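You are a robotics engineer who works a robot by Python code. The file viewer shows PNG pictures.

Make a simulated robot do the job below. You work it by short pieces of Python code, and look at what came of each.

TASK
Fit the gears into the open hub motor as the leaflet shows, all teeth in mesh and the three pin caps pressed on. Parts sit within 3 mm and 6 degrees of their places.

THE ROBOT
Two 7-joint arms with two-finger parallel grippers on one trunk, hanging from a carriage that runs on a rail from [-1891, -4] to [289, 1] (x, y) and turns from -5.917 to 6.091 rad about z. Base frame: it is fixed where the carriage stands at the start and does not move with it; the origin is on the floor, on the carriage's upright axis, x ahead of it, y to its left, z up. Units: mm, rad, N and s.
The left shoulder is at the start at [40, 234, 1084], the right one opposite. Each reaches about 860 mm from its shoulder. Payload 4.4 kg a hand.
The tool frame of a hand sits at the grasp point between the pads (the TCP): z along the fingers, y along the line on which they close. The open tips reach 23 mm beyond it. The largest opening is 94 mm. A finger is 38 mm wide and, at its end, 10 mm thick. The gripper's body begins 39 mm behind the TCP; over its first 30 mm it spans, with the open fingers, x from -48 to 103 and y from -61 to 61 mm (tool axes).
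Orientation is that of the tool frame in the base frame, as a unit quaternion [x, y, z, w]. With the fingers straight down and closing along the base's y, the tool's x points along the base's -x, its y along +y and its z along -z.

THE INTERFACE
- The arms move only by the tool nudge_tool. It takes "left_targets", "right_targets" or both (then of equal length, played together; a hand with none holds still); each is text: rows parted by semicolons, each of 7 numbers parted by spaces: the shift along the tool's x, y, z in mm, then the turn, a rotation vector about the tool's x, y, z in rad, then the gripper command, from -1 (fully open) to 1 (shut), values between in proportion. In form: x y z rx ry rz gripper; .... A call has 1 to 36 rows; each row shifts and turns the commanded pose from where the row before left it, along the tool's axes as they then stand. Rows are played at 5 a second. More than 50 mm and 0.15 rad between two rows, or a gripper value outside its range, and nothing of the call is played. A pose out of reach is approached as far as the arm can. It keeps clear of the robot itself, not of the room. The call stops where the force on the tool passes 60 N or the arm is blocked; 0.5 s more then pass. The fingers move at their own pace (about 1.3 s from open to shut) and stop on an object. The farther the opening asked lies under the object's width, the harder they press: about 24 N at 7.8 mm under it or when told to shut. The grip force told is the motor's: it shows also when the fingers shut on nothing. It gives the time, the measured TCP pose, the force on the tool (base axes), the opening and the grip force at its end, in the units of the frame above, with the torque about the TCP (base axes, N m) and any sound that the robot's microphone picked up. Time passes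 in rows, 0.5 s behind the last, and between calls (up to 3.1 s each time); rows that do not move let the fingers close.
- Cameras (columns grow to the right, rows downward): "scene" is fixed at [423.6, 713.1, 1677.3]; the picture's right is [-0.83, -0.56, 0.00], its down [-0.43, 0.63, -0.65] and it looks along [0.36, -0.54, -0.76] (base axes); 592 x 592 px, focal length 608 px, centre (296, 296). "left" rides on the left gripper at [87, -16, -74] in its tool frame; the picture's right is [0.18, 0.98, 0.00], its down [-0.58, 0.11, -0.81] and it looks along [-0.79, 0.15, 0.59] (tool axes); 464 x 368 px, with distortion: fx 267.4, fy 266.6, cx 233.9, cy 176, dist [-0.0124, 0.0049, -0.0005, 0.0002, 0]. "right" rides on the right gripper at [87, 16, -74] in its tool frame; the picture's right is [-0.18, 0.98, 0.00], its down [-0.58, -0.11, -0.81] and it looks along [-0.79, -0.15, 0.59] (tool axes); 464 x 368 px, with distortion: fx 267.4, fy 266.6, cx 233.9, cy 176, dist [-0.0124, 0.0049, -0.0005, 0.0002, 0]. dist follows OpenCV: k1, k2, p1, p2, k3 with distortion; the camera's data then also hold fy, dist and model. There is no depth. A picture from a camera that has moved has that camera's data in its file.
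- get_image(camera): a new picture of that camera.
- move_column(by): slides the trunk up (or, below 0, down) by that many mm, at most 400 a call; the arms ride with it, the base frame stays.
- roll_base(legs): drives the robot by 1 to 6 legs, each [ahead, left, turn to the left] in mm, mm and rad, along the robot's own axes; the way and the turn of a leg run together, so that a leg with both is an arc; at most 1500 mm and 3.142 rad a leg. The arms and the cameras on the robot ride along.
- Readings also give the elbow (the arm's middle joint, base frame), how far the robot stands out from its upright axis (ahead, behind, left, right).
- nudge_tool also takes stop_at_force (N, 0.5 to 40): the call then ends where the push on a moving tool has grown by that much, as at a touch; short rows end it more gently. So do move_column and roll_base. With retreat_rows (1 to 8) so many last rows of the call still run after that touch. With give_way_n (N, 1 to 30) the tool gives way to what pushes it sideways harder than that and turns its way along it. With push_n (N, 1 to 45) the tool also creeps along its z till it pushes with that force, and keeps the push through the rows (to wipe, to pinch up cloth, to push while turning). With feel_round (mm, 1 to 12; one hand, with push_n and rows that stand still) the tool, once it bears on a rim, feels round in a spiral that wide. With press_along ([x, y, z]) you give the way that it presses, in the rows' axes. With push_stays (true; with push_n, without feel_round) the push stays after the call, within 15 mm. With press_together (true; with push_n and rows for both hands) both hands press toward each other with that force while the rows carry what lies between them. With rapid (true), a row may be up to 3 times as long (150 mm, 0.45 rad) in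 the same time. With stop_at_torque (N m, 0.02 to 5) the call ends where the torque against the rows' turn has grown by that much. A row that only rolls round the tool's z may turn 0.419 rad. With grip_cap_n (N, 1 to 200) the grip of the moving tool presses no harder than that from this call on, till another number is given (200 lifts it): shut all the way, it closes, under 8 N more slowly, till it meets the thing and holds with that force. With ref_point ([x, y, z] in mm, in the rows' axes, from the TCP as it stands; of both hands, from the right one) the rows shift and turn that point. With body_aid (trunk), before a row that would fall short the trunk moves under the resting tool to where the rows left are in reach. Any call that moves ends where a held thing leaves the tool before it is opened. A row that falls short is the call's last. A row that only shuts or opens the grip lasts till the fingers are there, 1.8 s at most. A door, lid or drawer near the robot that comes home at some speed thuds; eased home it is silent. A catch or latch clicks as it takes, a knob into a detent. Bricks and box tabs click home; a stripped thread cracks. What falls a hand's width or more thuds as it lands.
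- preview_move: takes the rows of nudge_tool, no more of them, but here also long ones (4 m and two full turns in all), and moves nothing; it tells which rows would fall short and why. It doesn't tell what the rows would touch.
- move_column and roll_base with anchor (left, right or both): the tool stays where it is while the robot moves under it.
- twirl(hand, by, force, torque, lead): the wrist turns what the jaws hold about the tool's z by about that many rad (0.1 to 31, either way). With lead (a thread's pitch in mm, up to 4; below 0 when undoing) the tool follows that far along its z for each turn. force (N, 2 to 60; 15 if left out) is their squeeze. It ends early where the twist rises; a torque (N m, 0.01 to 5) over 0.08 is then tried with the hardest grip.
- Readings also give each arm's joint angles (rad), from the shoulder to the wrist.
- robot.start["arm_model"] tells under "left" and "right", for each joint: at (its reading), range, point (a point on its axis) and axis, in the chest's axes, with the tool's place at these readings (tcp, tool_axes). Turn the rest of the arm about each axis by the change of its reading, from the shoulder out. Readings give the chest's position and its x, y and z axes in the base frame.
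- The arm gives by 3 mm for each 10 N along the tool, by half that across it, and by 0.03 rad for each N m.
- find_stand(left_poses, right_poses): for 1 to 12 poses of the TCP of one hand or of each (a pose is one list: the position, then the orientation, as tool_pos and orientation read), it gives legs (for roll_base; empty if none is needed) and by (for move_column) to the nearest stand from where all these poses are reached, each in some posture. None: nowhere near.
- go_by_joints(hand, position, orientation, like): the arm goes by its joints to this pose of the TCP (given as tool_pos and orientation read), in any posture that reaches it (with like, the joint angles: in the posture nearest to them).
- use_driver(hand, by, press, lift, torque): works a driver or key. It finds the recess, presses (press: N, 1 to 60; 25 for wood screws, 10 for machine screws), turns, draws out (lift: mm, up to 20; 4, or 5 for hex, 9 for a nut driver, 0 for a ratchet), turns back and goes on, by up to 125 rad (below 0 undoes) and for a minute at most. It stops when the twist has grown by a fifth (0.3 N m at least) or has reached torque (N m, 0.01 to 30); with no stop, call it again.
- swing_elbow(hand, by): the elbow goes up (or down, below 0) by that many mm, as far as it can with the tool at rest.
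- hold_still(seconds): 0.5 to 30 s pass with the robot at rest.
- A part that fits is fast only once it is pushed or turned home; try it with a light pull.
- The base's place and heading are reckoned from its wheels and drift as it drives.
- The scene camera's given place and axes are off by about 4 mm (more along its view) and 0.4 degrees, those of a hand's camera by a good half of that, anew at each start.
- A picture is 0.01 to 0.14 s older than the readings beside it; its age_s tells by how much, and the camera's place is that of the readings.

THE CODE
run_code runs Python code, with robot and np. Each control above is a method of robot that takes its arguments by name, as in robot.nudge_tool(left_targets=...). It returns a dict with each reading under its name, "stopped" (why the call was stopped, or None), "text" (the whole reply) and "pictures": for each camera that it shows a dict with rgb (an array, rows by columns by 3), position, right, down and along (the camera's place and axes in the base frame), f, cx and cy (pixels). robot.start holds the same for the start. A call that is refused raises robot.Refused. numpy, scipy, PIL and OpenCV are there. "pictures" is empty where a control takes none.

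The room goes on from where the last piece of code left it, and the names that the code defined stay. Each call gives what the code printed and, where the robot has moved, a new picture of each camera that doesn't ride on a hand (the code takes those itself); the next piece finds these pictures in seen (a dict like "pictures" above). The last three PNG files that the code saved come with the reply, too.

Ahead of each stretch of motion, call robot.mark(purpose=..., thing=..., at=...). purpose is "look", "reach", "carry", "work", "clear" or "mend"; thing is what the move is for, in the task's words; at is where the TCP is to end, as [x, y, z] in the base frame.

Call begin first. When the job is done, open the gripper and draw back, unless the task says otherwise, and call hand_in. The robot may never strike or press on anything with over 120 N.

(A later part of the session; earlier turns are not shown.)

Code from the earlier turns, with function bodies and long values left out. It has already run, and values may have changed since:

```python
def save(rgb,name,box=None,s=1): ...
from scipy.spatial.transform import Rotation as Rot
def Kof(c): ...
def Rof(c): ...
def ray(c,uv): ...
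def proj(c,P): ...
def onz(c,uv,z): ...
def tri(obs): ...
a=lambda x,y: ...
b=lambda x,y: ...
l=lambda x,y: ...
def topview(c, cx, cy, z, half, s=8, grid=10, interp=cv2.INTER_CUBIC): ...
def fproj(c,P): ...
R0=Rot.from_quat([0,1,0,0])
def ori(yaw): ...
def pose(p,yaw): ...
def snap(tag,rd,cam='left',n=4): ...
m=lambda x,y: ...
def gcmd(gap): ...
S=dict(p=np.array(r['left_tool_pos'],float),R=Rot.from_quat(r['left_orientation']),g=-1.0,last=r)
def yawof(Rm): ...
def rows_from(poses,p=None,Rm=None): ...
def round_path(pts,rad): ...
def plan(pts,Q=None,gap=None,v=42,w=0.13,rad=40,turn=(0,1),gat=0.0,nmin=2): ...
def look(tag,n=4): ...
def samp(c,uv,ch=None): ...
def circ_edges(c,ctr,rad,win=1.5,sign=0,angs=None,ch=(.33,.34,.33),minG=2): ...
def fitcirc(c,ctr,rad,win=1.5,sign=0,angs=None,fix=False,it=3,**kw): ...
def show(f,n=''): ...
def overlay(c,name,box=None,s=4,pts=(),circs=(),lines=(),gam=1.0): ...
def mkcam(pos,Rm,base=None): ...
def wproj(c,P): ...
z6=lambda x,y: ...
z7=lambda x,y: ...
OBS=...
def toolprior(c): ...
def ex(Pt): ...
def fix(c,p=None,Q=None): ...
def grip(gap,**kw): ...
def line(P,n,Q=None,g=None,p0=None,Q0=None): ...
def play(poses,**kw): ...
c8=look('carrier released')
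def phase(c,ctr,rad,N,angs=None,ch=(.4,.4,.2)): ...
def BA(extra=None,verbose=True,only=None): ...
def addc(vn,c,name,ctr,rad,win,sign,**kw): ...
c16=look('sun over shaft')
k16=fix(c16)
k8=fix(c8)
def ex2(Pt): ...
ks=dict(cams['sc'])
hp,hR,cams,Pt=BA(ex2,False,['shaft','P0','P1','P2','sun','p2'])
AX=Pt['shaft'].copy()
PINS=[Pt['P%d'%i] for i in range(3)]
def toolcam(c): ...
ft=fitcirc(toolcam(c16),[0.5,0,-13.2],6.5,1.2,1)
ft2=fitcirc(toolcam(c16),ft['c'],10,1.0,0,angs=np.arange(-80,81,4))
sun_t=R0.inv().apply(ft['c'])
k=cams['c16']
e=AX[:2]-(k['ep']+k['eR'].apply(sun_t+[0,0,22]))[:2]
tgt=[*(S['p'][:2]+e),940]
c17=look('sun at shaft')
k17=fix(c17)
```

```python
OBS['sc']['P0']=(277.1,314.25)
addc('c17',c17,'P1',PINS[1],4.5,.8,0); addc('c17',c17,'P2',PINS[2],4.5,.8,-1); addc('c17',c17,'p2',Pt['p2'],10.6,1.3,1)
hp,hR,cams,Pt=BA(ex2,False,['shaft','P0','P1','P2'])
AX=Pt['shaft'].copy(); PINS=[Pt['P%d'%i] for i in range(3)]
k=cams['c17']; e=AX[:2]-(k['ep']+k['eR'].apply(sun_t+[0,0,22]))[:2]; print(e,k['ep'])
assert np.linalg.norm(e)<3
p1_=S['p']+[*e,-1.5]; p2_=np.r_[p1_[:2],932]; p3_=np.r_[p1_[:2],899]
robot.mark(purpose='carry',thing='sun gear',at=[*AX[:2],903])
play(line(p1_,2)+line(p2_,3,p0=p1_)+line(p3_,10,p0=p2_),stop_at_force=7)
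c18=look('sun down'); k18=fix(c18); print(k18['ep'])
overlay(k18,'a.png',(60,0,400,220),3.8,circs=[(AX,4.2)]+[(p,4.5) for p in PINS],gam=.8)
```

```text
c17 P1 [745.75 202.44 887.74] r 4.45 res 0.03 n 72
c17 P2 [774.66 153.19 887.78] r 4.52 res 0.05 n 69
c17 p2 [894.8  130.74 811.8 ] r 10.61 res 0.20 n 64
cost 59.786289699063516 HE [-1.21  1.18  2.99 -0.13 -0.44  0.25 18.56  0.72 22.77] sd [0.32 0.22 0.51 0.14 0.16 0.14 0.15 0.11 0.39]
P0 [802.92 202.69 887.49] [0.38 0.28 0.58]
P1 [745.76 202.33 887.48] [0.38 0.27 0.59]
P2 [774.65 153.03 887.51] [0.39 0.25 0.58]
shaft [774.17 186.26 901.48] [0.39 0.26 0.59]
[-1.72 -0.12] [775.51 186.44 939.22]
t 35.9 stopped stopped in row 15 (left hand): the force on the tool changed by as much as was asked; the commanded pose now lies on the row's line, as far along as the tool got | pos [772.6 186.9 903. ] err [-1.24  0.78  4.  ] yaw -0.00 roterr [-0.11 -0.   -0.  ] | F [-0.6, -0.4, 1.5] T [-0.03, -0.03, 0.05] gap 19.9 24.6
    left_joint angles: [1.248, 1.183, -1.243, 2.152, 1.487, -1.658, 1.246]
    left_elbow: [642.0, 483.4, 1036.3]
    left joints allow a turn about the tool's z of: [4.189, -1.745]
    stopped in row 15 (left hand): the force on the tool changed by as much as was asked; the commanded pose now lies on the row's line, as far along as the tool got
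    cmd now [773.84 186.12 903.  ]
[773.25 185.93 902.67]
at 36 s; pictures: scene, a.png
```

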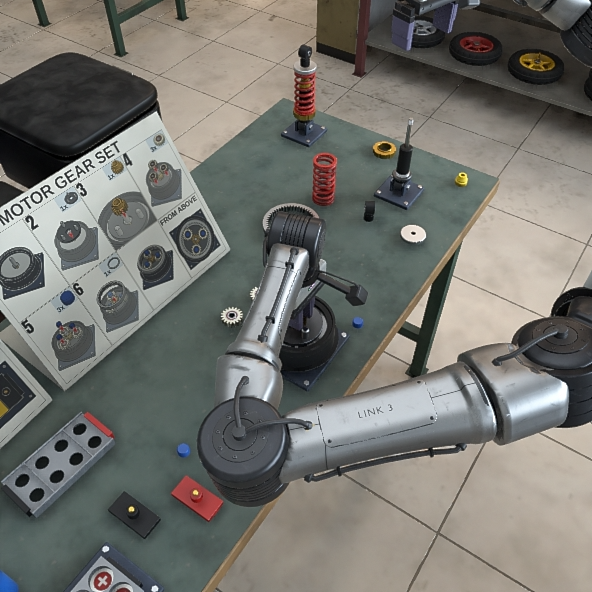

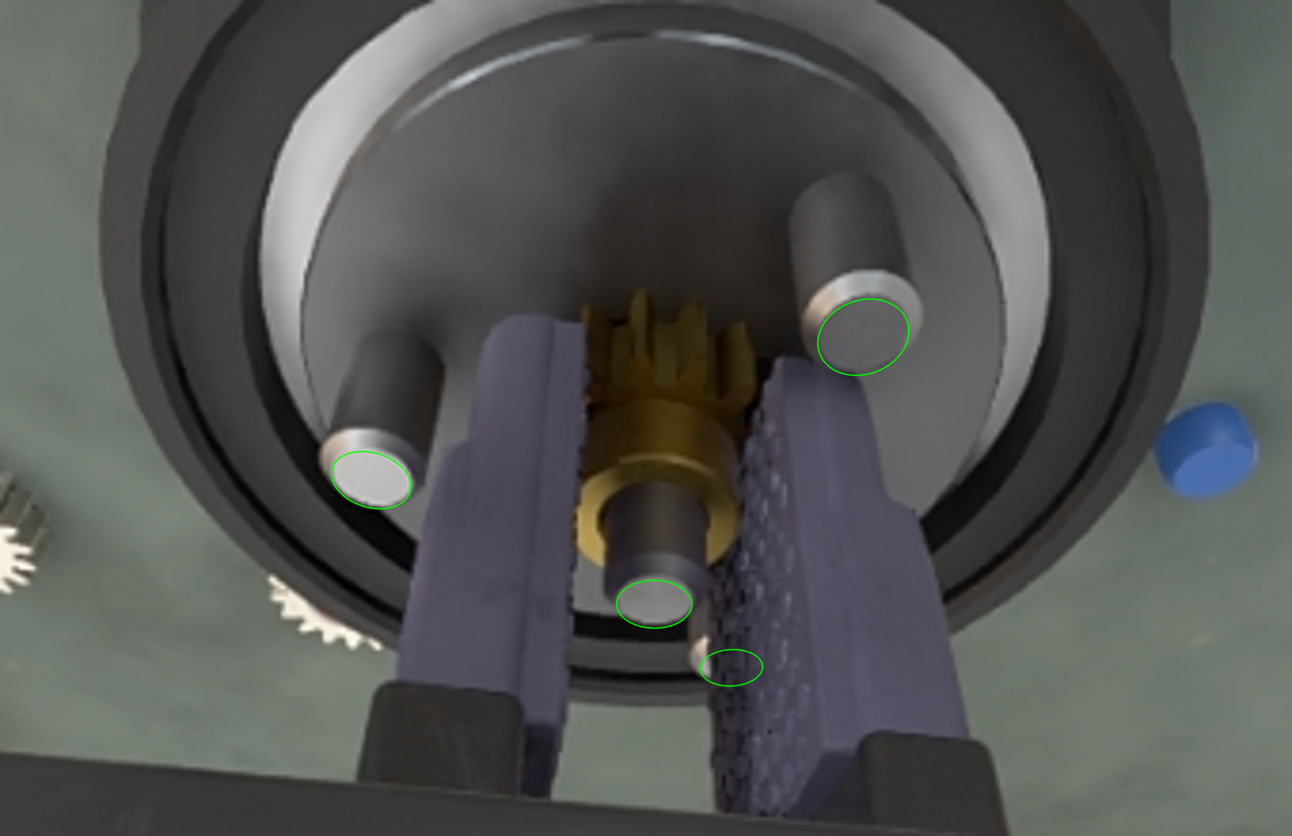

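```python
def pphase(c,ctr,angs=None): return phase(c,ctr,[17,18,19],18,angs)
for n in ('p1','p2','p3'):
    for vn in OBS:
        if n in OBS[vn] and vn not in('sc','cR0'):
            k=cams[vn]; C=onz(k,OBS[vn][n],811.7); az=np.degrees(np.arctan2(*(C-k['position'])[[1,0]]))
            print(n,vn,C,np.round(pphase(k,C,np.arange(az-80,az+80,.5)),1))
ph=pphase(cams['c1'],onz(cams['c1'],OBS['c1']['p3'],811.7),np.arange(-75,85,.5))[0]
yw=ph+20*np.round((-63-ph)/20); print(yw)
robot.mark(purpose='clear',thing='sun gear',at=[*S['p'][:2],945])
grip(26.5); c19=look('sun released')
tgt=[*Pt['p3'][:2],880]
robot.mark(purpose='reach',thing='planet gear',at=tgt)
pl=plan([[*S['p'][:2],958],[tgt[0]-12,tgt[1],950],tgt],yw,gap=54,v=36,rad=26,turn=(.17,.95),gat=.2)
print(robot.preview_move(left_targets=rows_from(pl))['text'])
play(pl)
c20=look('over p3'); k20=fix(c20); print(k20['ep']-S['p'])
overlay(k20,'a.png',(0,0,464,240),2.8,circs=[(Pt['p3'],10.5)],gam=.9)
save(np.hstack([topview(k18,*AX[:2],871.5,75,5),topview(cams['c16'],*AX[:2],871.5,75,5)]),'b.png')
```

```text
p1 c1 [889.44  36.99 811.7 ] [10.5 29.8]
p2 c1 [894.37 130.69 811.7 ] [16.6 35.4]
p2 c16 [894.49 130.43 811.7 ] [17.2 36.5]
p2 c17 [894.61 130.58 811.7 ] [16.4 30.5]
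p3 c1 [906.97 202.67 811.7 ] [ 2.4 32. ]
p3 c12 [906.2 202.  811.7] [ 3.1 34.8]
-57.636783592404385
t 36.7 stopped None | pos [772.6 186.9 903. ] err [-1.24  0.78  0.  ] yaw -0.00 roterr [-0.11 -0.   -0.  ] | F [0.1, -0.3, 0.6] T [0.02, 0.0, -0.02] gap 26.1 0.0
    left_mean force: [0.09, 0.25, 0.15]
    left_joint angles: [1.248, 1.185, -1.243, 2.152, 1.487, -1.658, 1.246]
    left_elbow: [642.0, 483.4, 1036.3]
    left joints allow a turn about the tool's z of: [4.189, -1.745]
every row is in reach
t 39.5 stopped None | pos [905.4 203.4 879.9] err [-0.68  0.97 -0.1 ] yaw -57.39 roterr [-0.2   0.11  0.25] | F [0.1, -0.8, 0.1] T [-0.03, 0.02, 0.01] gap 54.2 0.1
    left_joint angles: [1.285, 1.023, -1.276, 1.648, 1.431, -1.628, -0.101]
    left_elbow: [677.4, 440.3, 1025.2]
    left joints allow a turn about the tool's z of: [2.793, -3.142]
[-0.68  0.14  0.05]
at 40 s; pictures: scene, a.png, b.png
```

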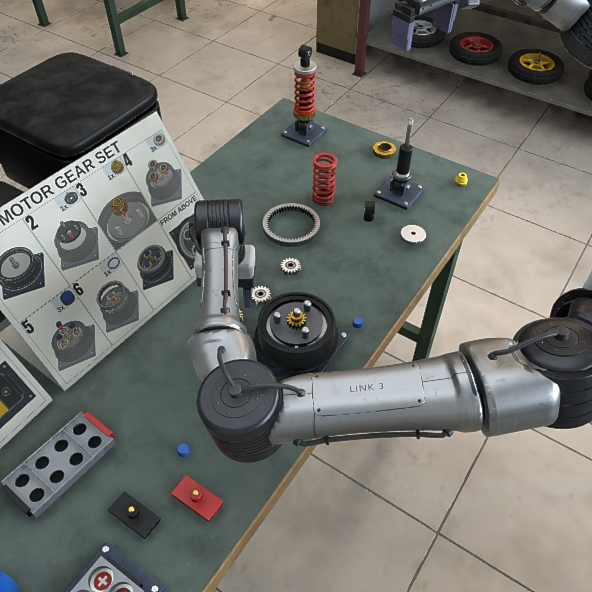

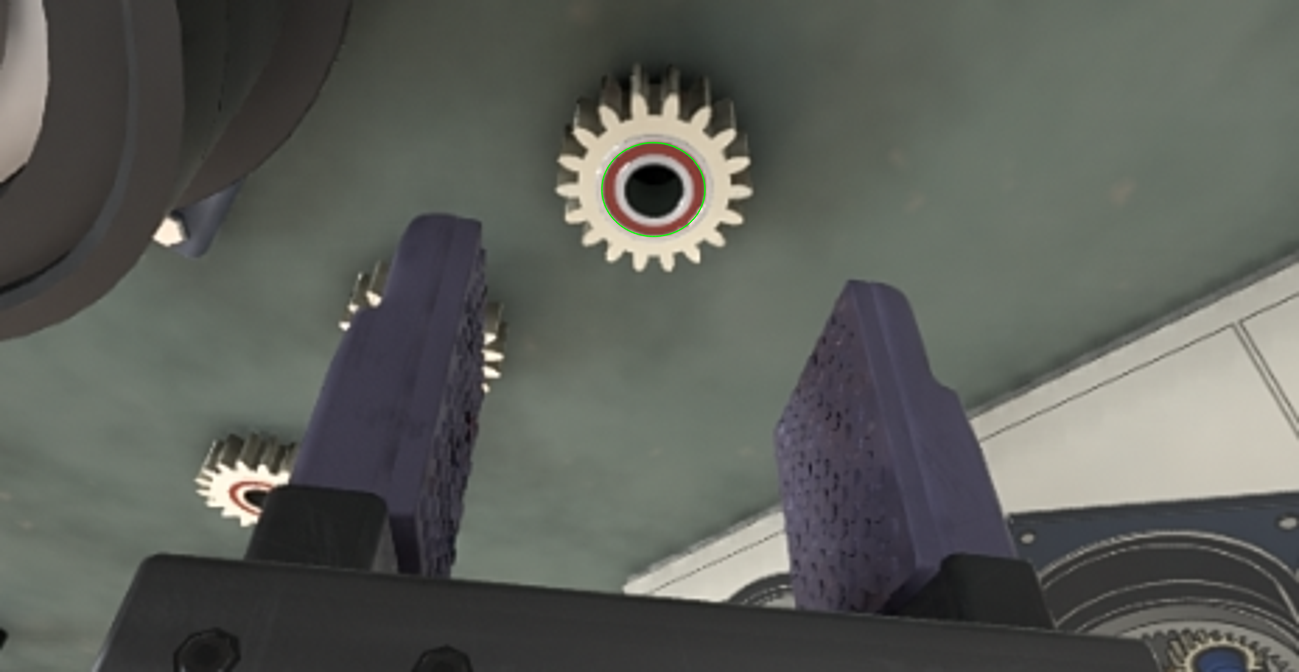

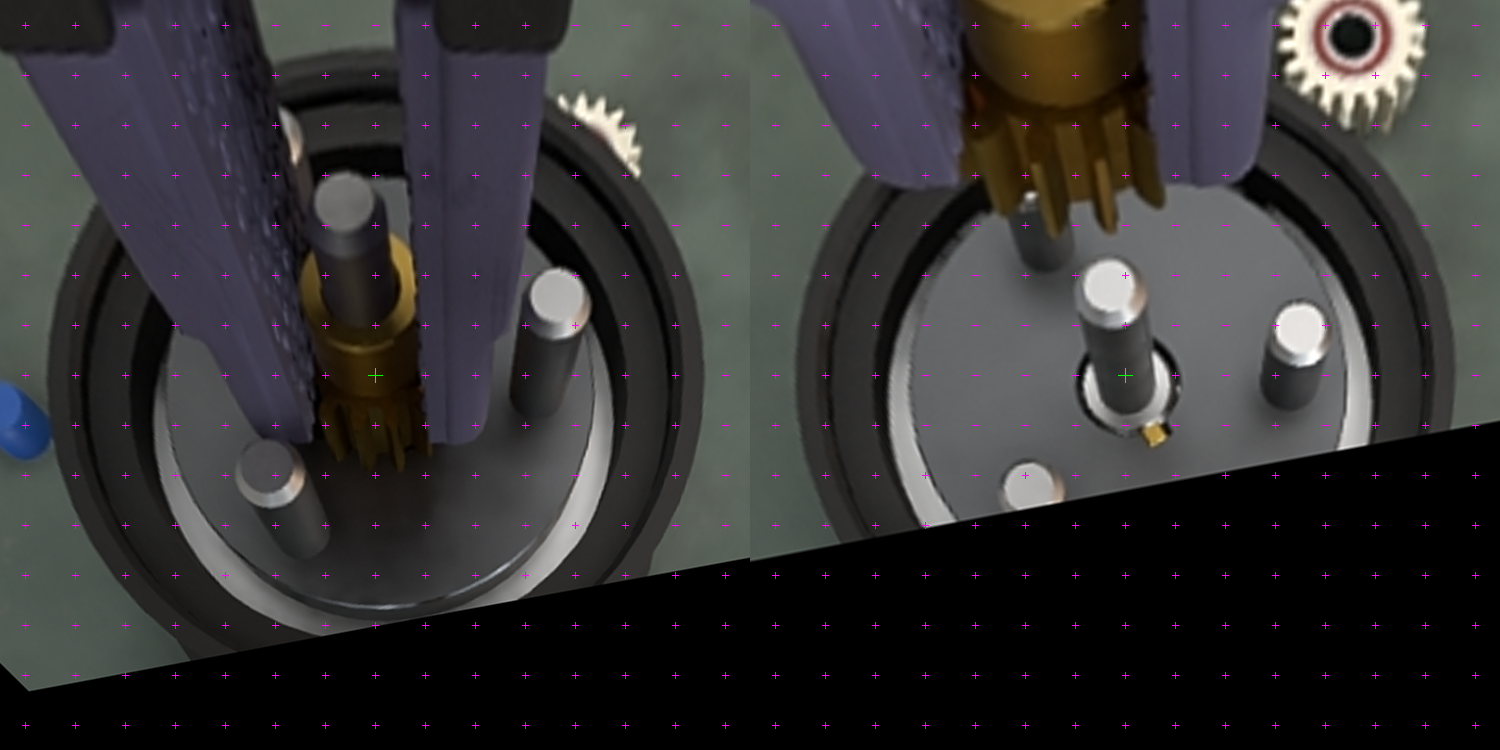

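```python
def planet_fit(k,ctr):
    f=fitcirc(k,ctr,10.6,1.5,1,ch=(0,.5,.5)); az=np.degrees(np.arctan2(*(f['c']-k['position'])[[1,0]]))
    f['ph']=pphase(k,f['c'],np.arange(az-60,az+60,.5)); return f
f=planet_fit(k20,[*Pt['p3'][:2],811.7]); show(f); print(f['ph'])
yw=f['ph'][0]+20*np.round((-58-f['ph'][0])/20); print(yw)
xy=(f['c'][:2]+Pt['p3'][:2])/2-ori(yw).apply([2.5,0,0])[:2]+[.5,0]
robot.mark(purpose='reach',thing='planet gear',at=[*xy,826.3])
play(plan([[*xy,826.5]],yw,gap=50,v=16))
c21=look('at p3'); k21=fix(c21); print(k21['ep'])
ft=planet_fit(toolcam(c21),[-2.5,0,811.7-k21['ep'][2]]); show(ft); print(ft['ph'])
overlay(c21,'a.png',(130,30,340,180),6)
```

```text
[906.23 202.51 811.7 ] r 10.48 res 0.05 n 72
(np.float64(2.534148501304559), np.float64(40.419130308204))
-57.46585149869544
t 41.1 stopped None | pos [905.8 200.4 825.8] err [-2.2   0.04 -0.7 ] yaw -57.39 roterr [-0.2   0.11  0.08] | F [0.5, -1.0, -0.4] T [0.01, -0.02, 0.01] gap 50.1 0.0
    left_joint angles: [1.197, 1.002, -1.297, 1.614, 1.375, -1.534, -0.112]
    left_elbow: [677.8, 435.9, 1005.3]
    left joints allow a turn about the tool's z of: [2.793, -3.142]
[906.18 200.21 826.13]
 [ -2.46   1.19 -14.43] r 10.45 res 0.05 n 72
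(np.float64(19.916696167224348), np.float64(22.378558887881375))
at 41 s; pictures: scene, a.png
```

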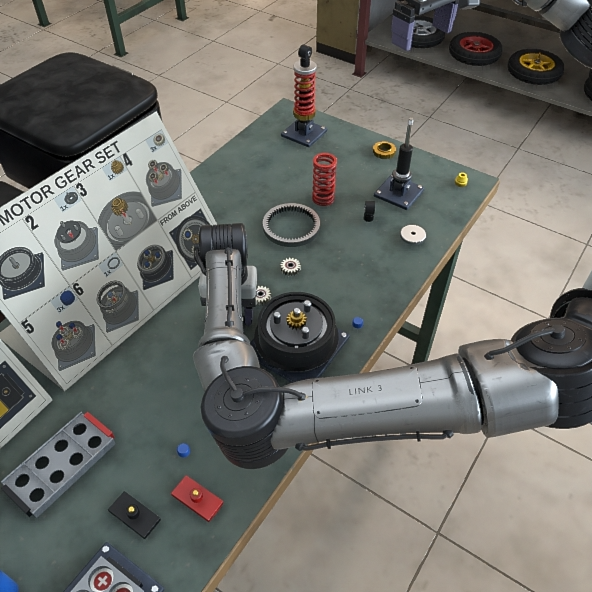

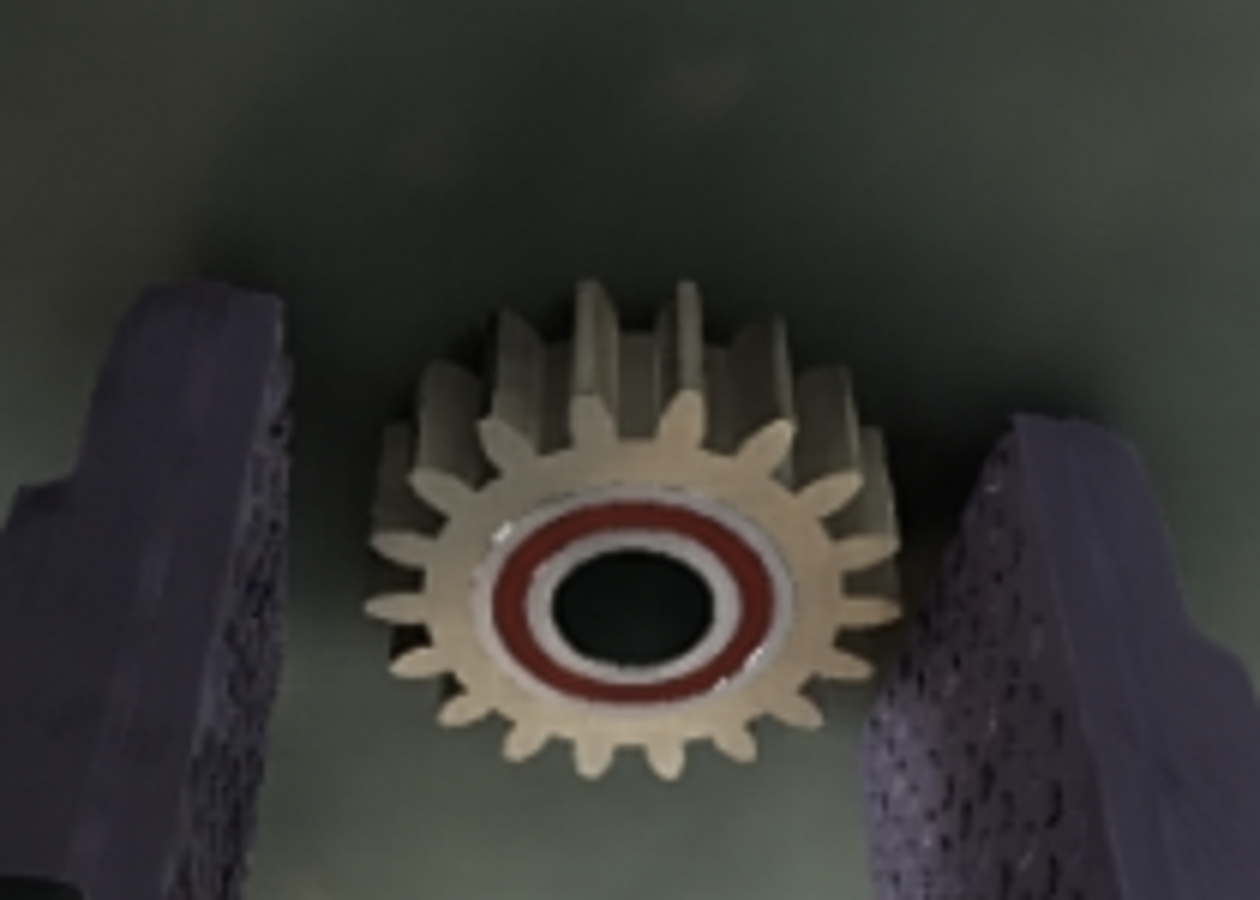

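```python
S['p'][0]-=1.0
def scam():
    k=dict(cams['sc']); k['rgb']=np.mean([np.asarray(robot.get_image(camera='scene')['pictures']['scene']['rgb'],float) for _ in range(4)],0); return k
ks=scam(); az=np.degrees(np.arctan2(*(AX-ks['position'])[[1,0]]))
print('scene sun phase',phase(ks,[*AX[:2],879.5],[14,15,16],15,np.arange(az+50,az+310,.5),ch=(.6,.4,-.6)))
k19=fix(c19); print('hand',[phase(k19,[*AX[:2],z],[15.5,16],15,np.arange(150,222,.5),ch=(.6,.4,-1)) for z in (867.7,879.3)])
SUNPH=2.7
def meshyaw(i,sunph,ph_t,near):
    th=np.degrees(np.arctan2(*(PINS[i]-AX)[[1,0]])); a_=(sunph+12-th+12)%24-12
    tooth=th+180-a_*15/18; y=tooth-ph_t
    return y+20*np.round((near-y)/20)
robot.mark(purpose='reach',thing='planet gear',at=list(S['p']))
grip(0); c22=look('p3 gripped')
ZT=811.7-k21['ep'][2]
ft=planet_fit(toolcam(c22),[-2.5,0,ZT]); show(ft); print(ft['ph'])
yw=meshyaw(1,SUNPH,ft['ph'][0],-30); print(yw)
xy=PINS[1][:2]-Rot.from_euler('z',yw,degrees=True).apply(ft['c'])[:2]
def carry(pts,yw,**kw):
    p0=S['p'].copy(); first=[(p0+[0,0,3],S['R'],S['g']),(p0+[0,0,10],S['R'],S['g'])]
    S['p']=p0+[0,0,10]
    try: pl=plan(pts,yw,**kw)
    finally: S['p']=p0
    return play(first+pl)
robot.mark(purpose='carry',thing='planet gear',at=[*xy,972])
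carry([[*S['p'][:2],925],[xy[0]+25,xy[1],980],[*xy,972]],yw,v=34,rad=45,turn=(.3,1))
c23=look('p3 over pin'); k23=fix(c23); print(k23['ep']-S['p'])
overlay(k23,'a.png',(130,0,340,180),6,circs=[(AX,4.2)]+[(p,4.5) for p in PINS],gam=.8)
```

```text
scene sun phase (np.float64(2.970330605033778), np.float64(11.587229512619297))
hand [(np.float64(3.3352052792292572), np.float64(4.644837687660399)), (np.float64(3.1131967878166265), np.float64(4.558679000807734))]
t 42.1 stopped None | pos [905.7 200.4 825.8] err [-1.3   0.04 -0.7 ] yaw -57.39 roterr [-0.2   0.11  0.08] | F [0.4, 0.7, -0.1] T [-0.01, 0.0, -0.01] gap 38.0 23.7
    left_mean force: [0.05, -0.15, 0.06]
    left_joint angles: [1.197, 1.002, -1.297, 1.614, 1.375, -1.534, -0.112]
    left_elbow: [679.3, 433.5, 1005.3]
    left joints allow a turn about the tool's z of: [2.793, -3.142]
 [ -2.32   0.08 -14.43] r 10.47 res 0.05 n 72
(np.float64(19.94734460609203), np.float64(19.39365387198002))
-36.26876852107978
t 44.9 stopped None | pos [747.1 201.2 971.2] err [-0.48  0.31 -0.8 ] yaw -36.22 roterr [ 0.15 -0.29  0.05] | F [0.0, 0.1, -0.5] T [0.01, 0.0, 0.01] gap 38.0 23.9
    left_joint angles: [1.335, 1.237, -1.136, 2.239, 1.637, -1.782, 0.661]
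    left_elbow: [627.4, 497.8, 1063.2]
    left joints allow a turn about the tool's z of: [3.665, -2.269]
[-1.28 -0.49 -0.32]
at 45 s; pictures: scene, a.png
```

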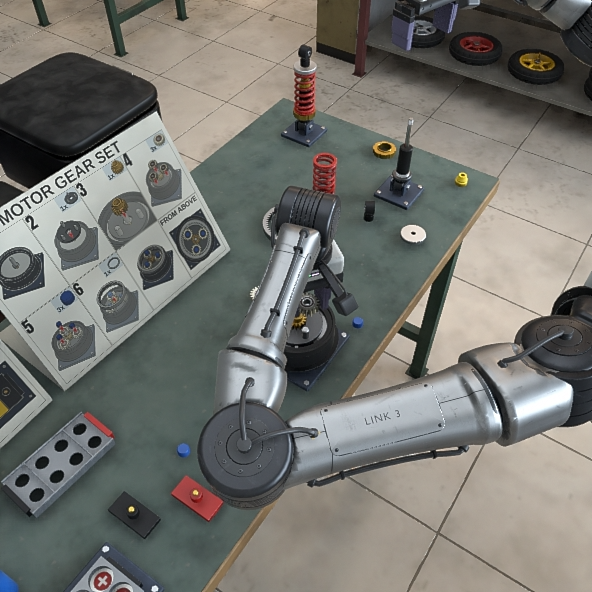

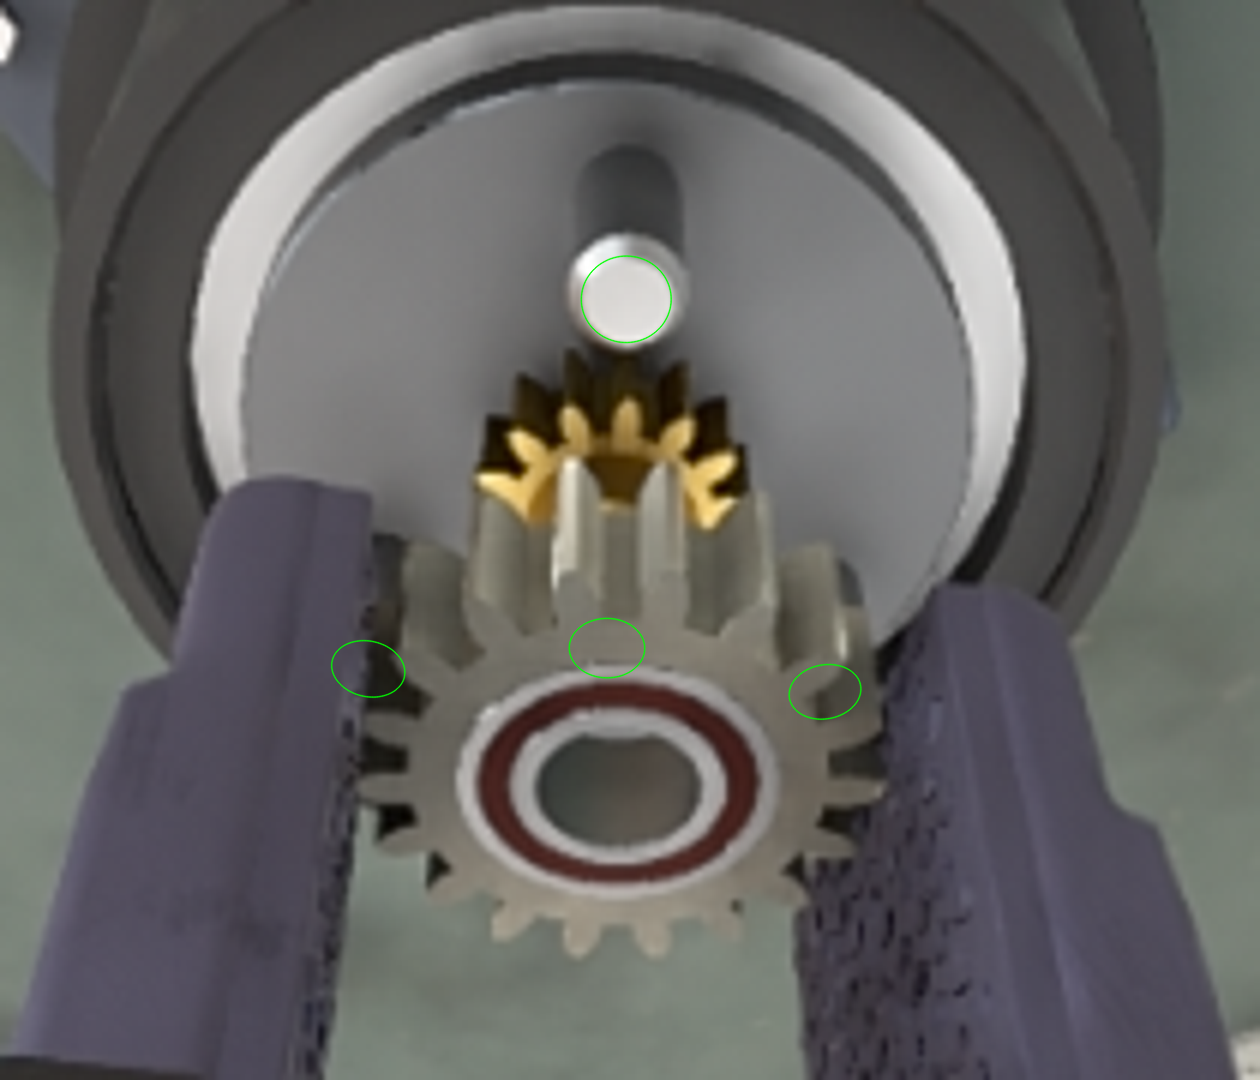

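```python
for k in (cams['c16'],cams['c17'],k18,k23):
    az=np.degrees(np.arctan2(*(k['position']-AX)[[1,0]]))
    show(fitcirc(k,[*AX[:2],867.5],49,1.5,-1,angs=np.arange(az-62,az+62,2)),'ledge')
    show(fitcirc(k,[*AX[:2],871.3],65.5,1.5,1,angs=np.r_[np.arange(az+75,az+140,2),np.arange(az-140,az-75,2)],ch=(-.3,1,-.3)),'rim')
f=fitcirc(k23,PINS[1],4.5,.8,-1); show(f); dd=f['c']-PINS[1]
print('sun',phase(k23,[*(AX+dd)[:2],879.4],[14,15,16],15,np.arange(87,207,.5)))
ft=planet_fit(toolcam(c23),[-2.5,0,ZT]); show(ft); print(ft['ph'])
SUNPH=3.0; yw=meshyaw(1,SUNPH,ft['ph'][0],-30); print(yw)
xy=PINS[1][:2]-Rot.from_euler('z',yw,degrees=True).apply(ft['c'])[:2]
robot.mark(purpose='carry',thing='planet gear',at=[*xy,917.5])
play(plan([[*xy,917.5]],yw,v=18))
c24=look('p3 at pin'); k24=fix(c24); print(k24['ep']-S['p'])
overlay(k24,'a.png',(60,0,400,220),3.8,circs=[(AX,4.2),([*AX[:2],867.5],49),([*AX[:2],871.3],65.5)]+[(p,4.5) for p in PINS],gam=.8)
```

```text
Traceback (most recent call last):
  File "code33", line 4, in <module>
    show(fitcirc(k,[*AX[:2],867.5],49,1.5,-1,angs=np.arange(az-62,az+62,2)),'ledge')
         ~~~~~~~^^^^^^^^^^^^^^^^^^^^^^^^^^^^^^^^^^^^^^^^^^^^^^^^^^^^^^^^^^^
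  File "code9", line 20, in fitcirc
    uv=circ_edges(c,ctr,rad,win,sign,angs,**kw); P=onz(c,uv,ctr[2])[:,:2]
                                                   ~~~^^^^^^^^^^^^^
  File "code3", line 19, in onz
    d=ray(c,uv); o=np.array(c['position'])
  File "code3", line 10, in ray
    p=cv2.undistortPoints(np.array(uv,float).reshape(-1,1,2),Kof(c),np.array(c.get('dist',np.zeros(5)),float)).reshape(-1,2)
      ~~~~~~~~~~~~~~~~~~~^^^^^^^^^^^^^^^^^^^^^^^^^^^^^^^^^^^^^^^^^^^^^^^^^^^^^^^^^^^^^^^^^^^^^^^^^^^^^^^^^^^^^
cv2.error: OpenCV(4.12.0) /io/opencv/modules/calib3d/src/undistort.dispatch.cpp:347: error: (-215:Assertion failed) CV_IS_MAT(_src) && CV_IS_MAT(_dst) && (_src->rows == 1 || _src->cols == 1) && (_dst->rows == 1 || _dst->cols == 1) && _src->cols + _src->rows - 1 == _dst->rows + _dst->cols - 1 && (CV_MAT_TYPE(_src->type) == CV_32FC2 || CV_MAT_TYPE(_src->type) == CV_64FC2) && (CV_MAT_TYPE(_dst->type) == CV_32FC2 || CV_MAT_TYPE(_dst->type) == CV_64FC2) in function 'cvUndistortPointsInternal'
at 45 s; pictures: none, as the robot has not moved
```

```python
for k in (cams['c8'],k18,k23):
    az=np.degrees(np.arctan2(*(k['position']-AX)[[1,0]]))
    try:
        show(fitcirc(k,[*AX[:2],867.5],49,1.5,-1,angs=np.arange(az-62,az+62,2)),'ledge')
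        show(fitcirc(k,[*AX[:2],871.3],65.5,1.5,1,angs=np.r_[np.arange(az+75,az+140,2),np.arange(az-140,az-75,2)],ch=(-.3,1,-.3)),'rim')
    except Exception as e: print('skip')
f=fitcirc(k23,PINS[1],4.5,.8,-1); show(f); dd=f['c']-PINS[1]
print('sun',phase(k23,[*(AX+dd)[:2],879.4],[14,15,16],15,np.arange(87,207,.5)))
ft=planet_fit(toolcam(c23),[-2.5,0,ZT]); show(ft); print(ft['ph'])
SUNPH=3.0; yw=meshyaw(1,SUNPH,ft['ph'][0],-30); print(yw); assert abs(yw+36.3)<2
xy=PINS[1][:2]-Rot.from_euler('z',yw,degrees=True).apply(ft['c'])[:2]
robot.mark(purpose='carry',thing='planet gear',at=[*xy,917.5])
play(plan([[*xy,917.5]],yw,v=18))
c24=look('p3 at pin'); k24=fix(c24); print(k24['ep']-S['p'])
overlay(k24,'a.png',(60,0,400,220),3.8,circs=[(AX,4.2),([*AX[:2],867.5],49),([*AX[:2],871.3],65.5)]+[(p,4.5) for p in PINS],gam=.8)
```

```text
ledge [776.73 190.66 867.5 ] r 52.91 res 0.65 n 53
rim [774.88 186.86 871.3 ] r 66.34 res 0.30 n 41
ledge [769.95 186.58 867.5 ] r 48.22 res 0.15 n 25
rim [774.11 186.14 871.3 ] r 65.83 res 0.10 n 60
ledge [780.65 183.31 867.5 ] r 55.12 res 0.48 n 24
rim [774.87 186.16 871.3 ] r 66.18 res 0.06 n 42
 [746.1  202.37 887.48] r 4.56 res 0.05 n 63
sun (np.float64(1.9456368366134462), np.float64(42.57124016724964))
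 [ -2.24   0.08 -14.43] r 10.46 res 0.05 n 72
(np.float64(19.656825159839592), np.float64(7.635044919519426))
-36.22824907482732
t 46.4 stopped None | pos [746.9 201.9 917.1] err [-0.62  0.96 -0.4 ] yaw -36.25 roterr [ 0.07 -0.14 -0.03] | F [-0.2, 0.5, -1.1] T [0.0, 0.01, 0.0] gap 38.0 23.7
    left_joint angles: [1.225, 1.253, -1.187, 2.246, 1.517, -1.677, 0.639]
    left_elbow: [621.1, 503.1, 1049.5]
    left joints allow a turn about the tool's z of: [3.491, -2.269]
[-0.31  0.8   0.47]
at 46 s; pictures: scene, a.png
```

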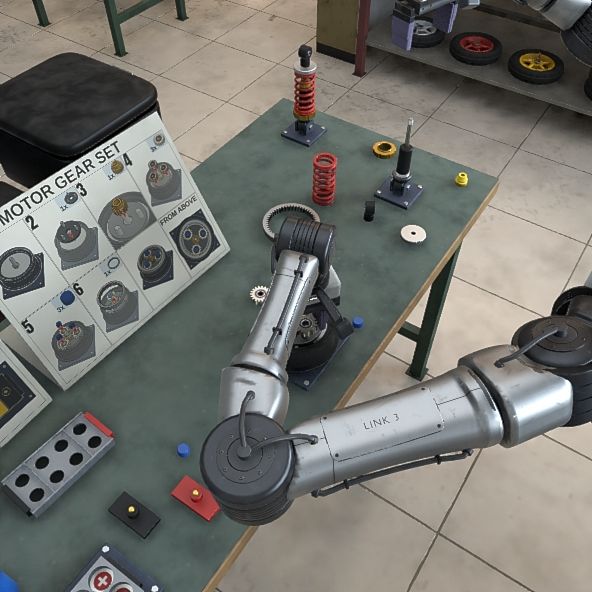

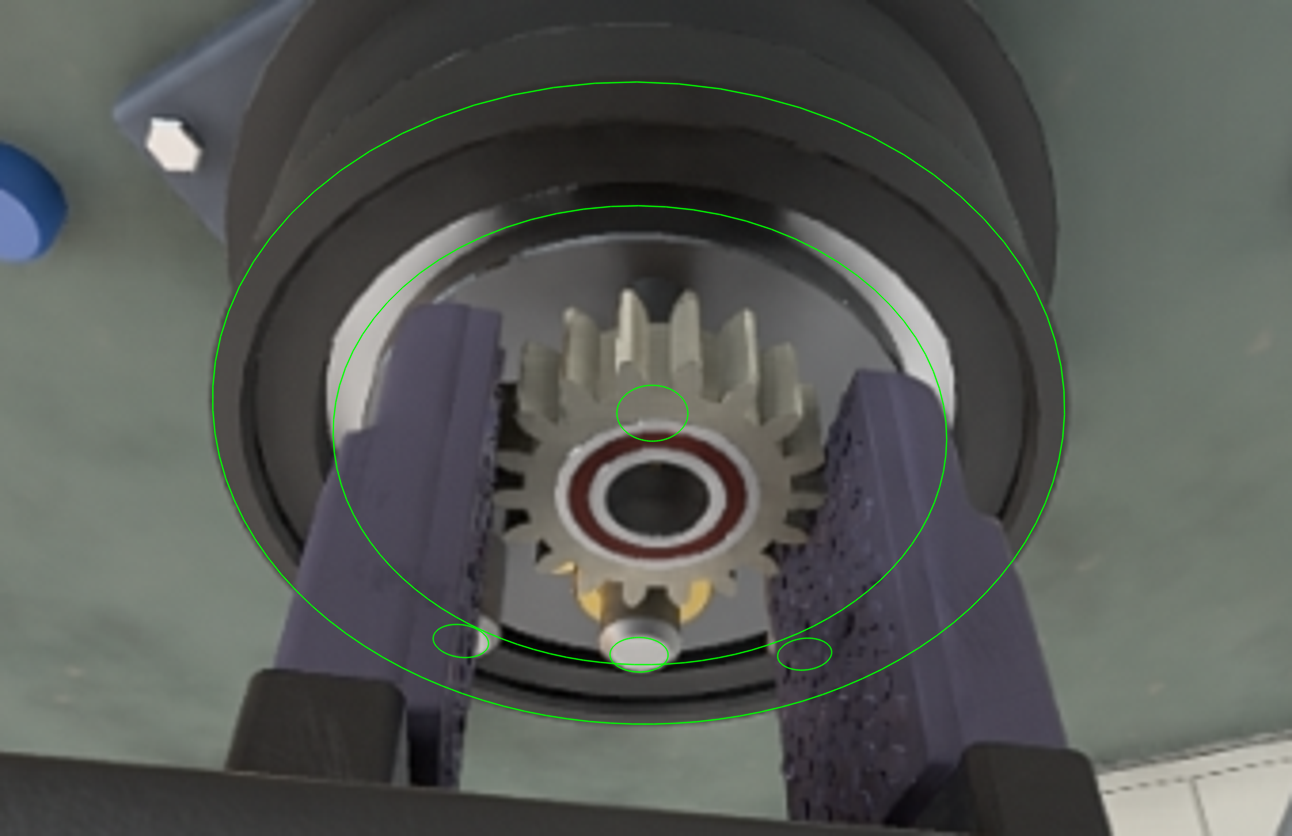

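```python
def insert(k,i,ft,zseat,dd=(0,0),yw=None,F=6,thing='planet gear',gain=.8):
    e=(PINS[i][:2]+dd)-(k['ep']+(k['eR']*R0.inv()).apply(ft['c']+[0,0,-12]))[:2]; print('offset',e); assert np.linalg.norm(e)<3
    Q=S['R'] if yw is None else ori(yw)
    p1_=S['p']+[*(gain*e),-2]; p2_=np.r_[p1_[:2],zseat-3]
    robot.mark(purpose='carry',thing=thing,at=[*p1_[:2],zseat])
    return play(line(p1_,1,Q)+line(p2_,int(np.ceil((p1_[2]-p2_[2])/2.4)),p0=p1_,Q0=Q),stop_at_force=F)
f=fitcirc(k24,AX,4.2,.9,-1); show(f); dd=(f['c']-AX)[:2]*.5; print(dd)
insert(k24,1,ft,894,dd,yw=-36.0)
c25=look('p3 down'); k25=fix(c25); print(k25['ep'])
overlay(k25,'a.png',(60,0,400,240),3.8,circs=[(AX,4.2)]+[(p,4.5) for p in PINS],gam=.8)
```

```text
[774.06 186.55 901.48] r 4.26 res 0.09 n 70
[-0.05  0.14]
offset [ 0.18 -0.67]
t 49.6 stopped stopped in row 12 (left hand): the force on the tool changed by as much as was asked; the commanded pose now lies on the row's line, as far along as the tool got | pos [747.5 200.1 894.2] err [-0.16 -0.3   3.2 ] yaw -35.75 roterr [ 0.04 -0.25  0.25] | F [-0.7, -0.6, 1.6] T [0.01, 0.01, -0.03] gap 38.0 24.1
    left_joint angles: [1.25, 1.258, -1.283, 2.243, 1.48, -1.616, 0.646]
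    left_elbow: [622.2, 503.5, 1044.3]
    left joints allow a turn about the tool's z of: [3.491, -2.269]
    stopped in row 12 (left hand): the force on the tool changed by as much as was asked; the commanded pose now lies on the row's line, as far along as the tool got
    cmd now [747.66 200.4  894.2 ]
[747.56 200.37 894.47]
at 50 s; pictures: scene, a.png
```

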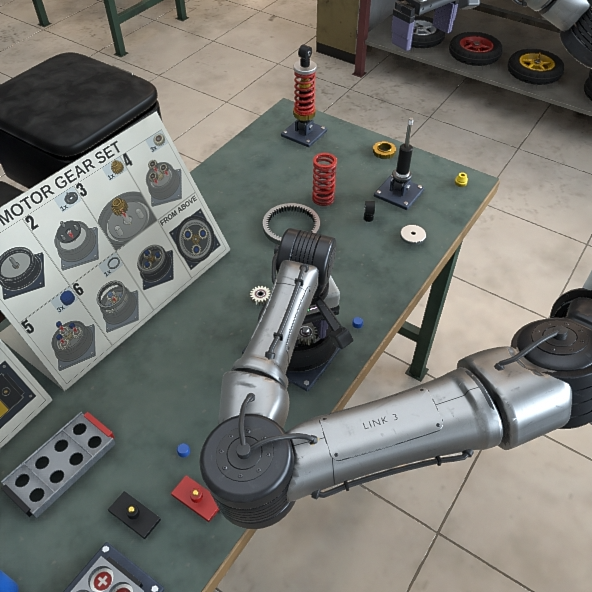

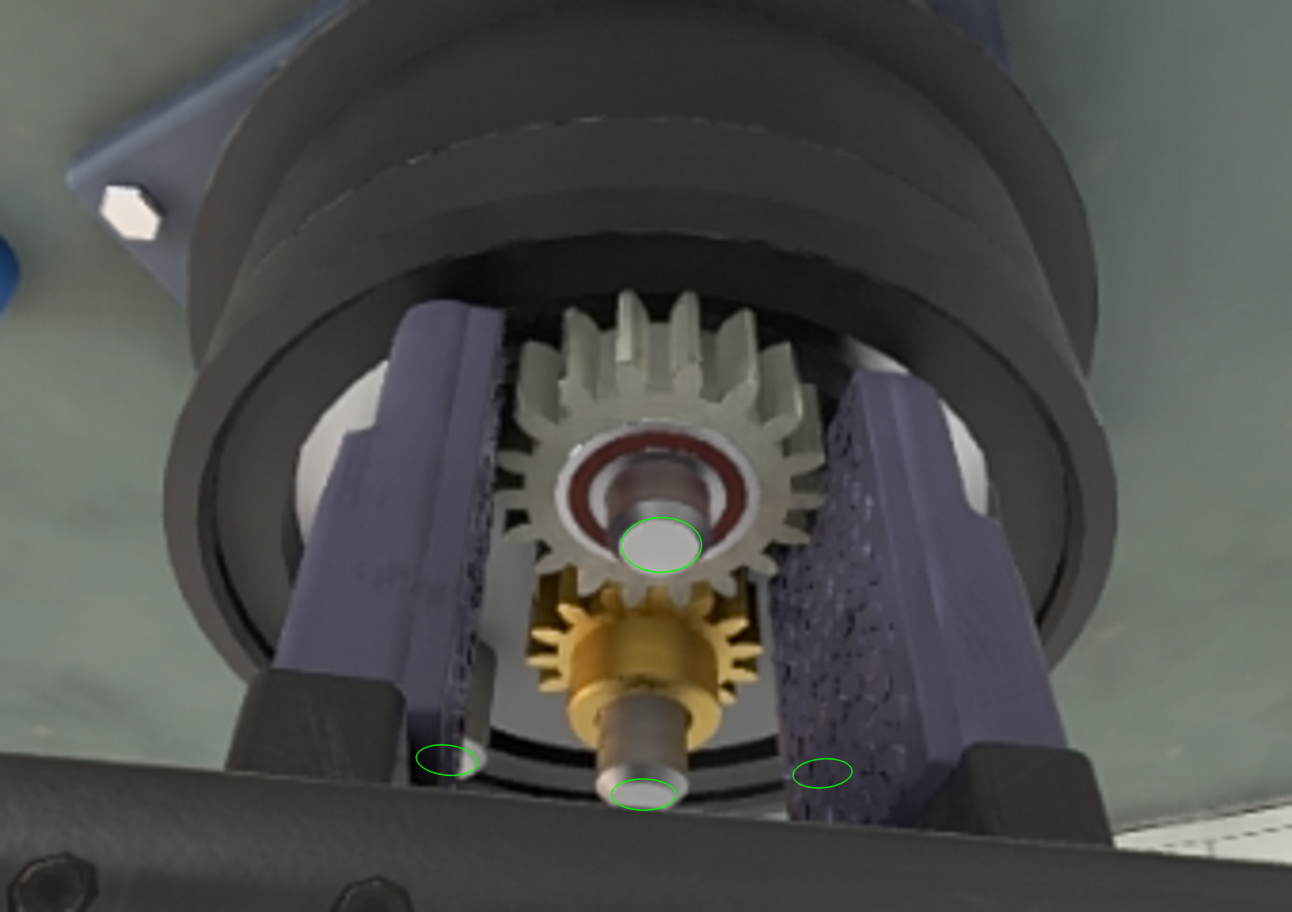

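```python
def fetch_planet(n,yw,xoff,via):
    global cA,kA,cB,kB,ft,ZT
    robot.mark(purpose='clear',thing='planet gear',at=[*S['p'][:2],940])
    grip(43.5)
    xy=Pt[n][:2]-ori(yw).apply([xoff,0,0])[:2]
    robot.mark(purpose='reach',thing='planet gear',at=[*xy,826.3])
    play(plan([[*S['p'][:2],958],[*(xy+via),945],[*xy,870]],yw,gap=52,v=36,rad=28,turn=(.15,.95),gat=.2))
    cA=look('over '+n); kA=fix(cA); print(kA['ep']-S['p'])
    f=planet_fit(kA,[*Pt[n][:2],811.7]); show(f); print(f['ph'])
    yw2=f['ph'][0]+20*np.round((yw-f['ph'][0])/20); assert abs(yw2-yw)<3 and np.linalg.norm(f['c'][:2]-Pt[n][:2])<3
    xy=(f['c'][:2]+Pt[n][:2])/2-ori(yw2).apply([xoff,0,0])[:2]+[.5,0]
    play(plan([[*xy,826.5]],yw2,v=15))
    cB=look('at '+n); kB=fix(cB); print(kB['ep'])
    ZT=811.7-(kB['ep'][2]+826.2)/2
    ft=planet_fit(toolcam(cB),[-xoff,0,ZT]); show(ft); print(ft['ph'])
    overlay(cB,'a.png',(130,30,340,180),5)
fetch_planet('p2',36.7,-2.5,np.array([-12,6]))
```

```text
t 50.4 stopped None | pos [747.3 200.  894.2] err [-0.36 -0.4   0.  ] yaw -35.75 roterr [ 0.04 -0.25  0.25] | F [0.5, -0.7, -0.5] T [0.01, -0.03, -0.03] gap 43.0 0.0
    left_mean force: [-0.06, 0.35, -0.02]
    left_joint angles: [1.25, 1.258, -1.283, 2.243, 1.48, -1.616, 0.646]
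    left_elbow: [622.2, 503.5, 1044.3]
    left joints allow a turn about the tool's z of: [3.491, -2.269]
t 53.6 stopped None | pos [893.7 129.4 869. ] err [ 1.55  0.24 -1.  ] yaw 36.94 roterr [0.04 0.25 0.24] | F [0.4, -0.6, 0.7] T [0.0, -0.02, -0.01] gap 52.4 0.1
    left_joint angles: [1.274, 0.883, -1.281, 1.667, 1.395, -1.648, 1.693]
    left_elbow: [706.4, 396.7, 1011.7]
    left joints allow a turn about the tool's z of: [4.712, -1.222]
[ 1.25  0.41 -1.17]
 [893.85 131.83 811.7 ] r 10.43 res 0.07 n 70
(np.float64(17.125383021597266), np.float64(41.91736450011177))
t 55.1 stopped None | pos [892.8 131.5 826.1] err [ 0.29  1.77 -0.4 ] yaw 37.20 roterr [0.07 0.15 0.07] | F [-0.1, 0.4, -0.9] T [-0.01, 0.01, 0.0] gap 52.4 0.0
    left_joint angles: [1.232, 0.88, -1.333, 1.642, 1.36, -1.56, 1.688]
    left_elbow: [700.1, 392.9, 998.6]
    left joints allow a turn about the tool's z of: [4.712, -1.222]
[893.43 130.46 826.42]
 [  0.47   1.2  -14.61] r 10.39 res 0.06 n 71
(np.float64(19.88099078085843), np.float64(29.14962891796516))
at 55 s; pictures: scene, a.png
```

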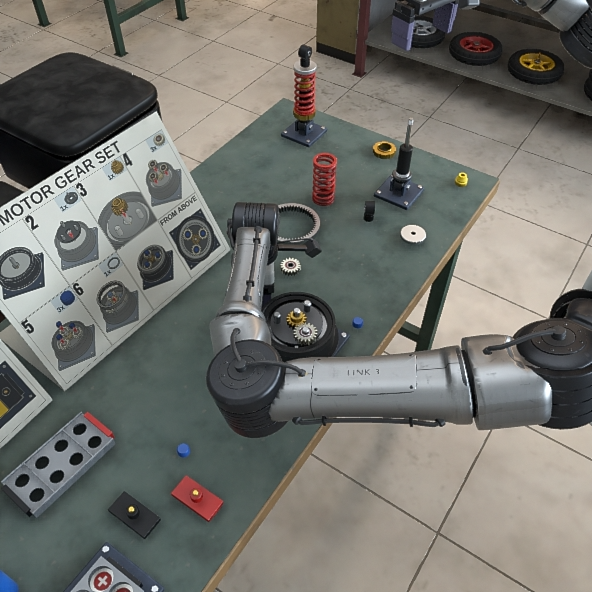

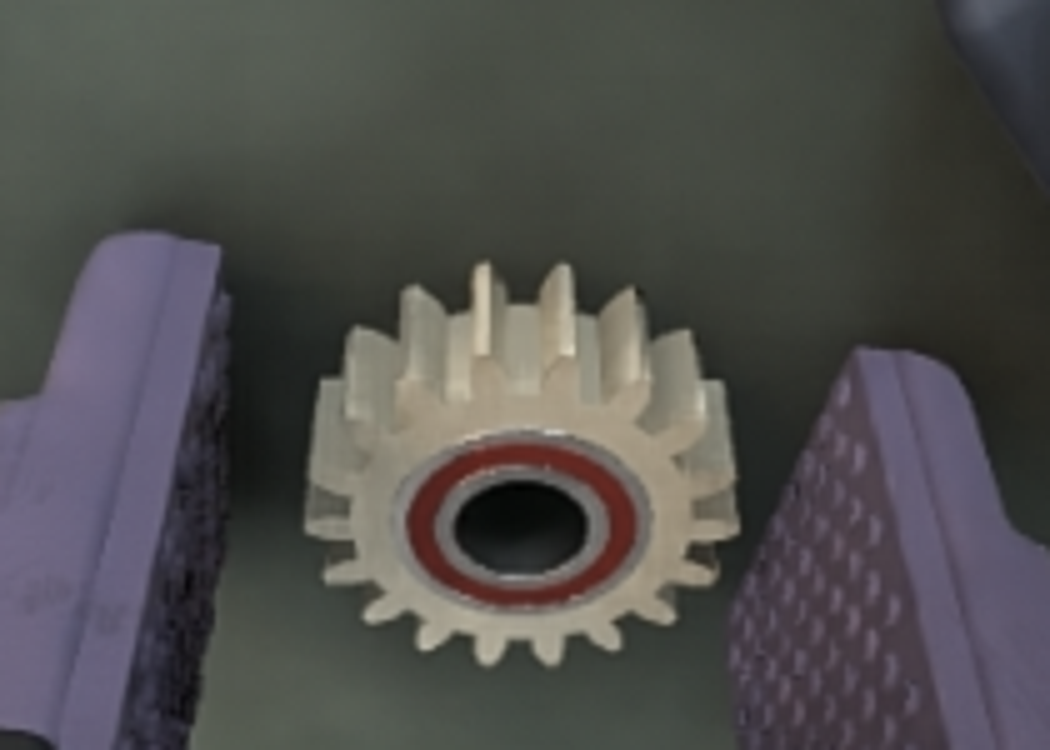

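```python
def bring_planet(i,near):
    global cC,kC,ft
    robot.mark(purpose='reach',thing='planet gear',at=list(S['p']))
    rd=grip(0); assert 36.5<rd['left_finger_gap']<40
    c=look('planet gripped'); ft=planet_fit(toolcam(c),[ft['c'][0],0,ZT]); show(ft); print(ft['ph'])
    yw=meshyaw(i,SUNPH,ft['ph'][0],near); print('yaw',yw)
    xy=PINS[i][:2]-Rot.from_euler('z',yw,degrees=True).apply(ft['c'])[:2]
    robot.mark(purpose='carry',thing='planet gear',at=[*xy,918])
    carry([[*S['p'][:2],935],[*xy,965],[*xy,918]],yw,v=30,rad=36,turn=(.25,.85))
    cC=look('planet at pin'); kC=fix(cC); print(kC['ep']-S['p'])
    overlay(kC,'a.png',(60,0,400,220),3.8,circs=[(AX,4.2)]+[(p,4.5) for p in PINS],gam=.8)
SUNPH=2.7
bring_planet(0,30)
```

```text
t 56.0 stopped None | pos [892.7 131.5 825.6] err [ 0.19  1.77 -0.9 ] yaw 37.20 roterr [0.07 0.15 0.07] | F [-0.4, -0.4, -0.4] T [0.0, -0.02, 0.02] gap 38.1 23.8
    left_mean force: [0.18, -0.07, 0.0]
    left_joint angles: [1.23, 0.88, -1.332, 1.642, 1.358, -1.56, 1.688]
    left_elbow: [700.1, 392.9, 998.6]
    left joints allow a turn about the tool's z of: [4.712, -1.222]
 [  1.19   0.16 -14.61] r 10.49 res 0.06 n 72
(np.float64(19.980249026906748), np.float64(26.814905155795923))
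yaw 22.322604043192825
t 59.1 stopped None | pos [802.7 202.  916.6] err [ 0.82 -0.1  -1.4 ] yaw 22.48 roterr [0.32 0.18 0.16] | F [0.3, 0.6, -0.7] T [0.01, 0.0, 0.0] gap 38.1 23.9
    left_joint angles: [1.314, 1.183, -1.255, 2.051, 1.522, -1.689, 1.545]
    left_elbow: [643.2, 480.8, 1042.3]
    left joints allow a turn about the tool's z of: [4.538, -1.396]
[ 1.51 -0.81 -1.65]
at 59 s; pictures: scene, a.png
```

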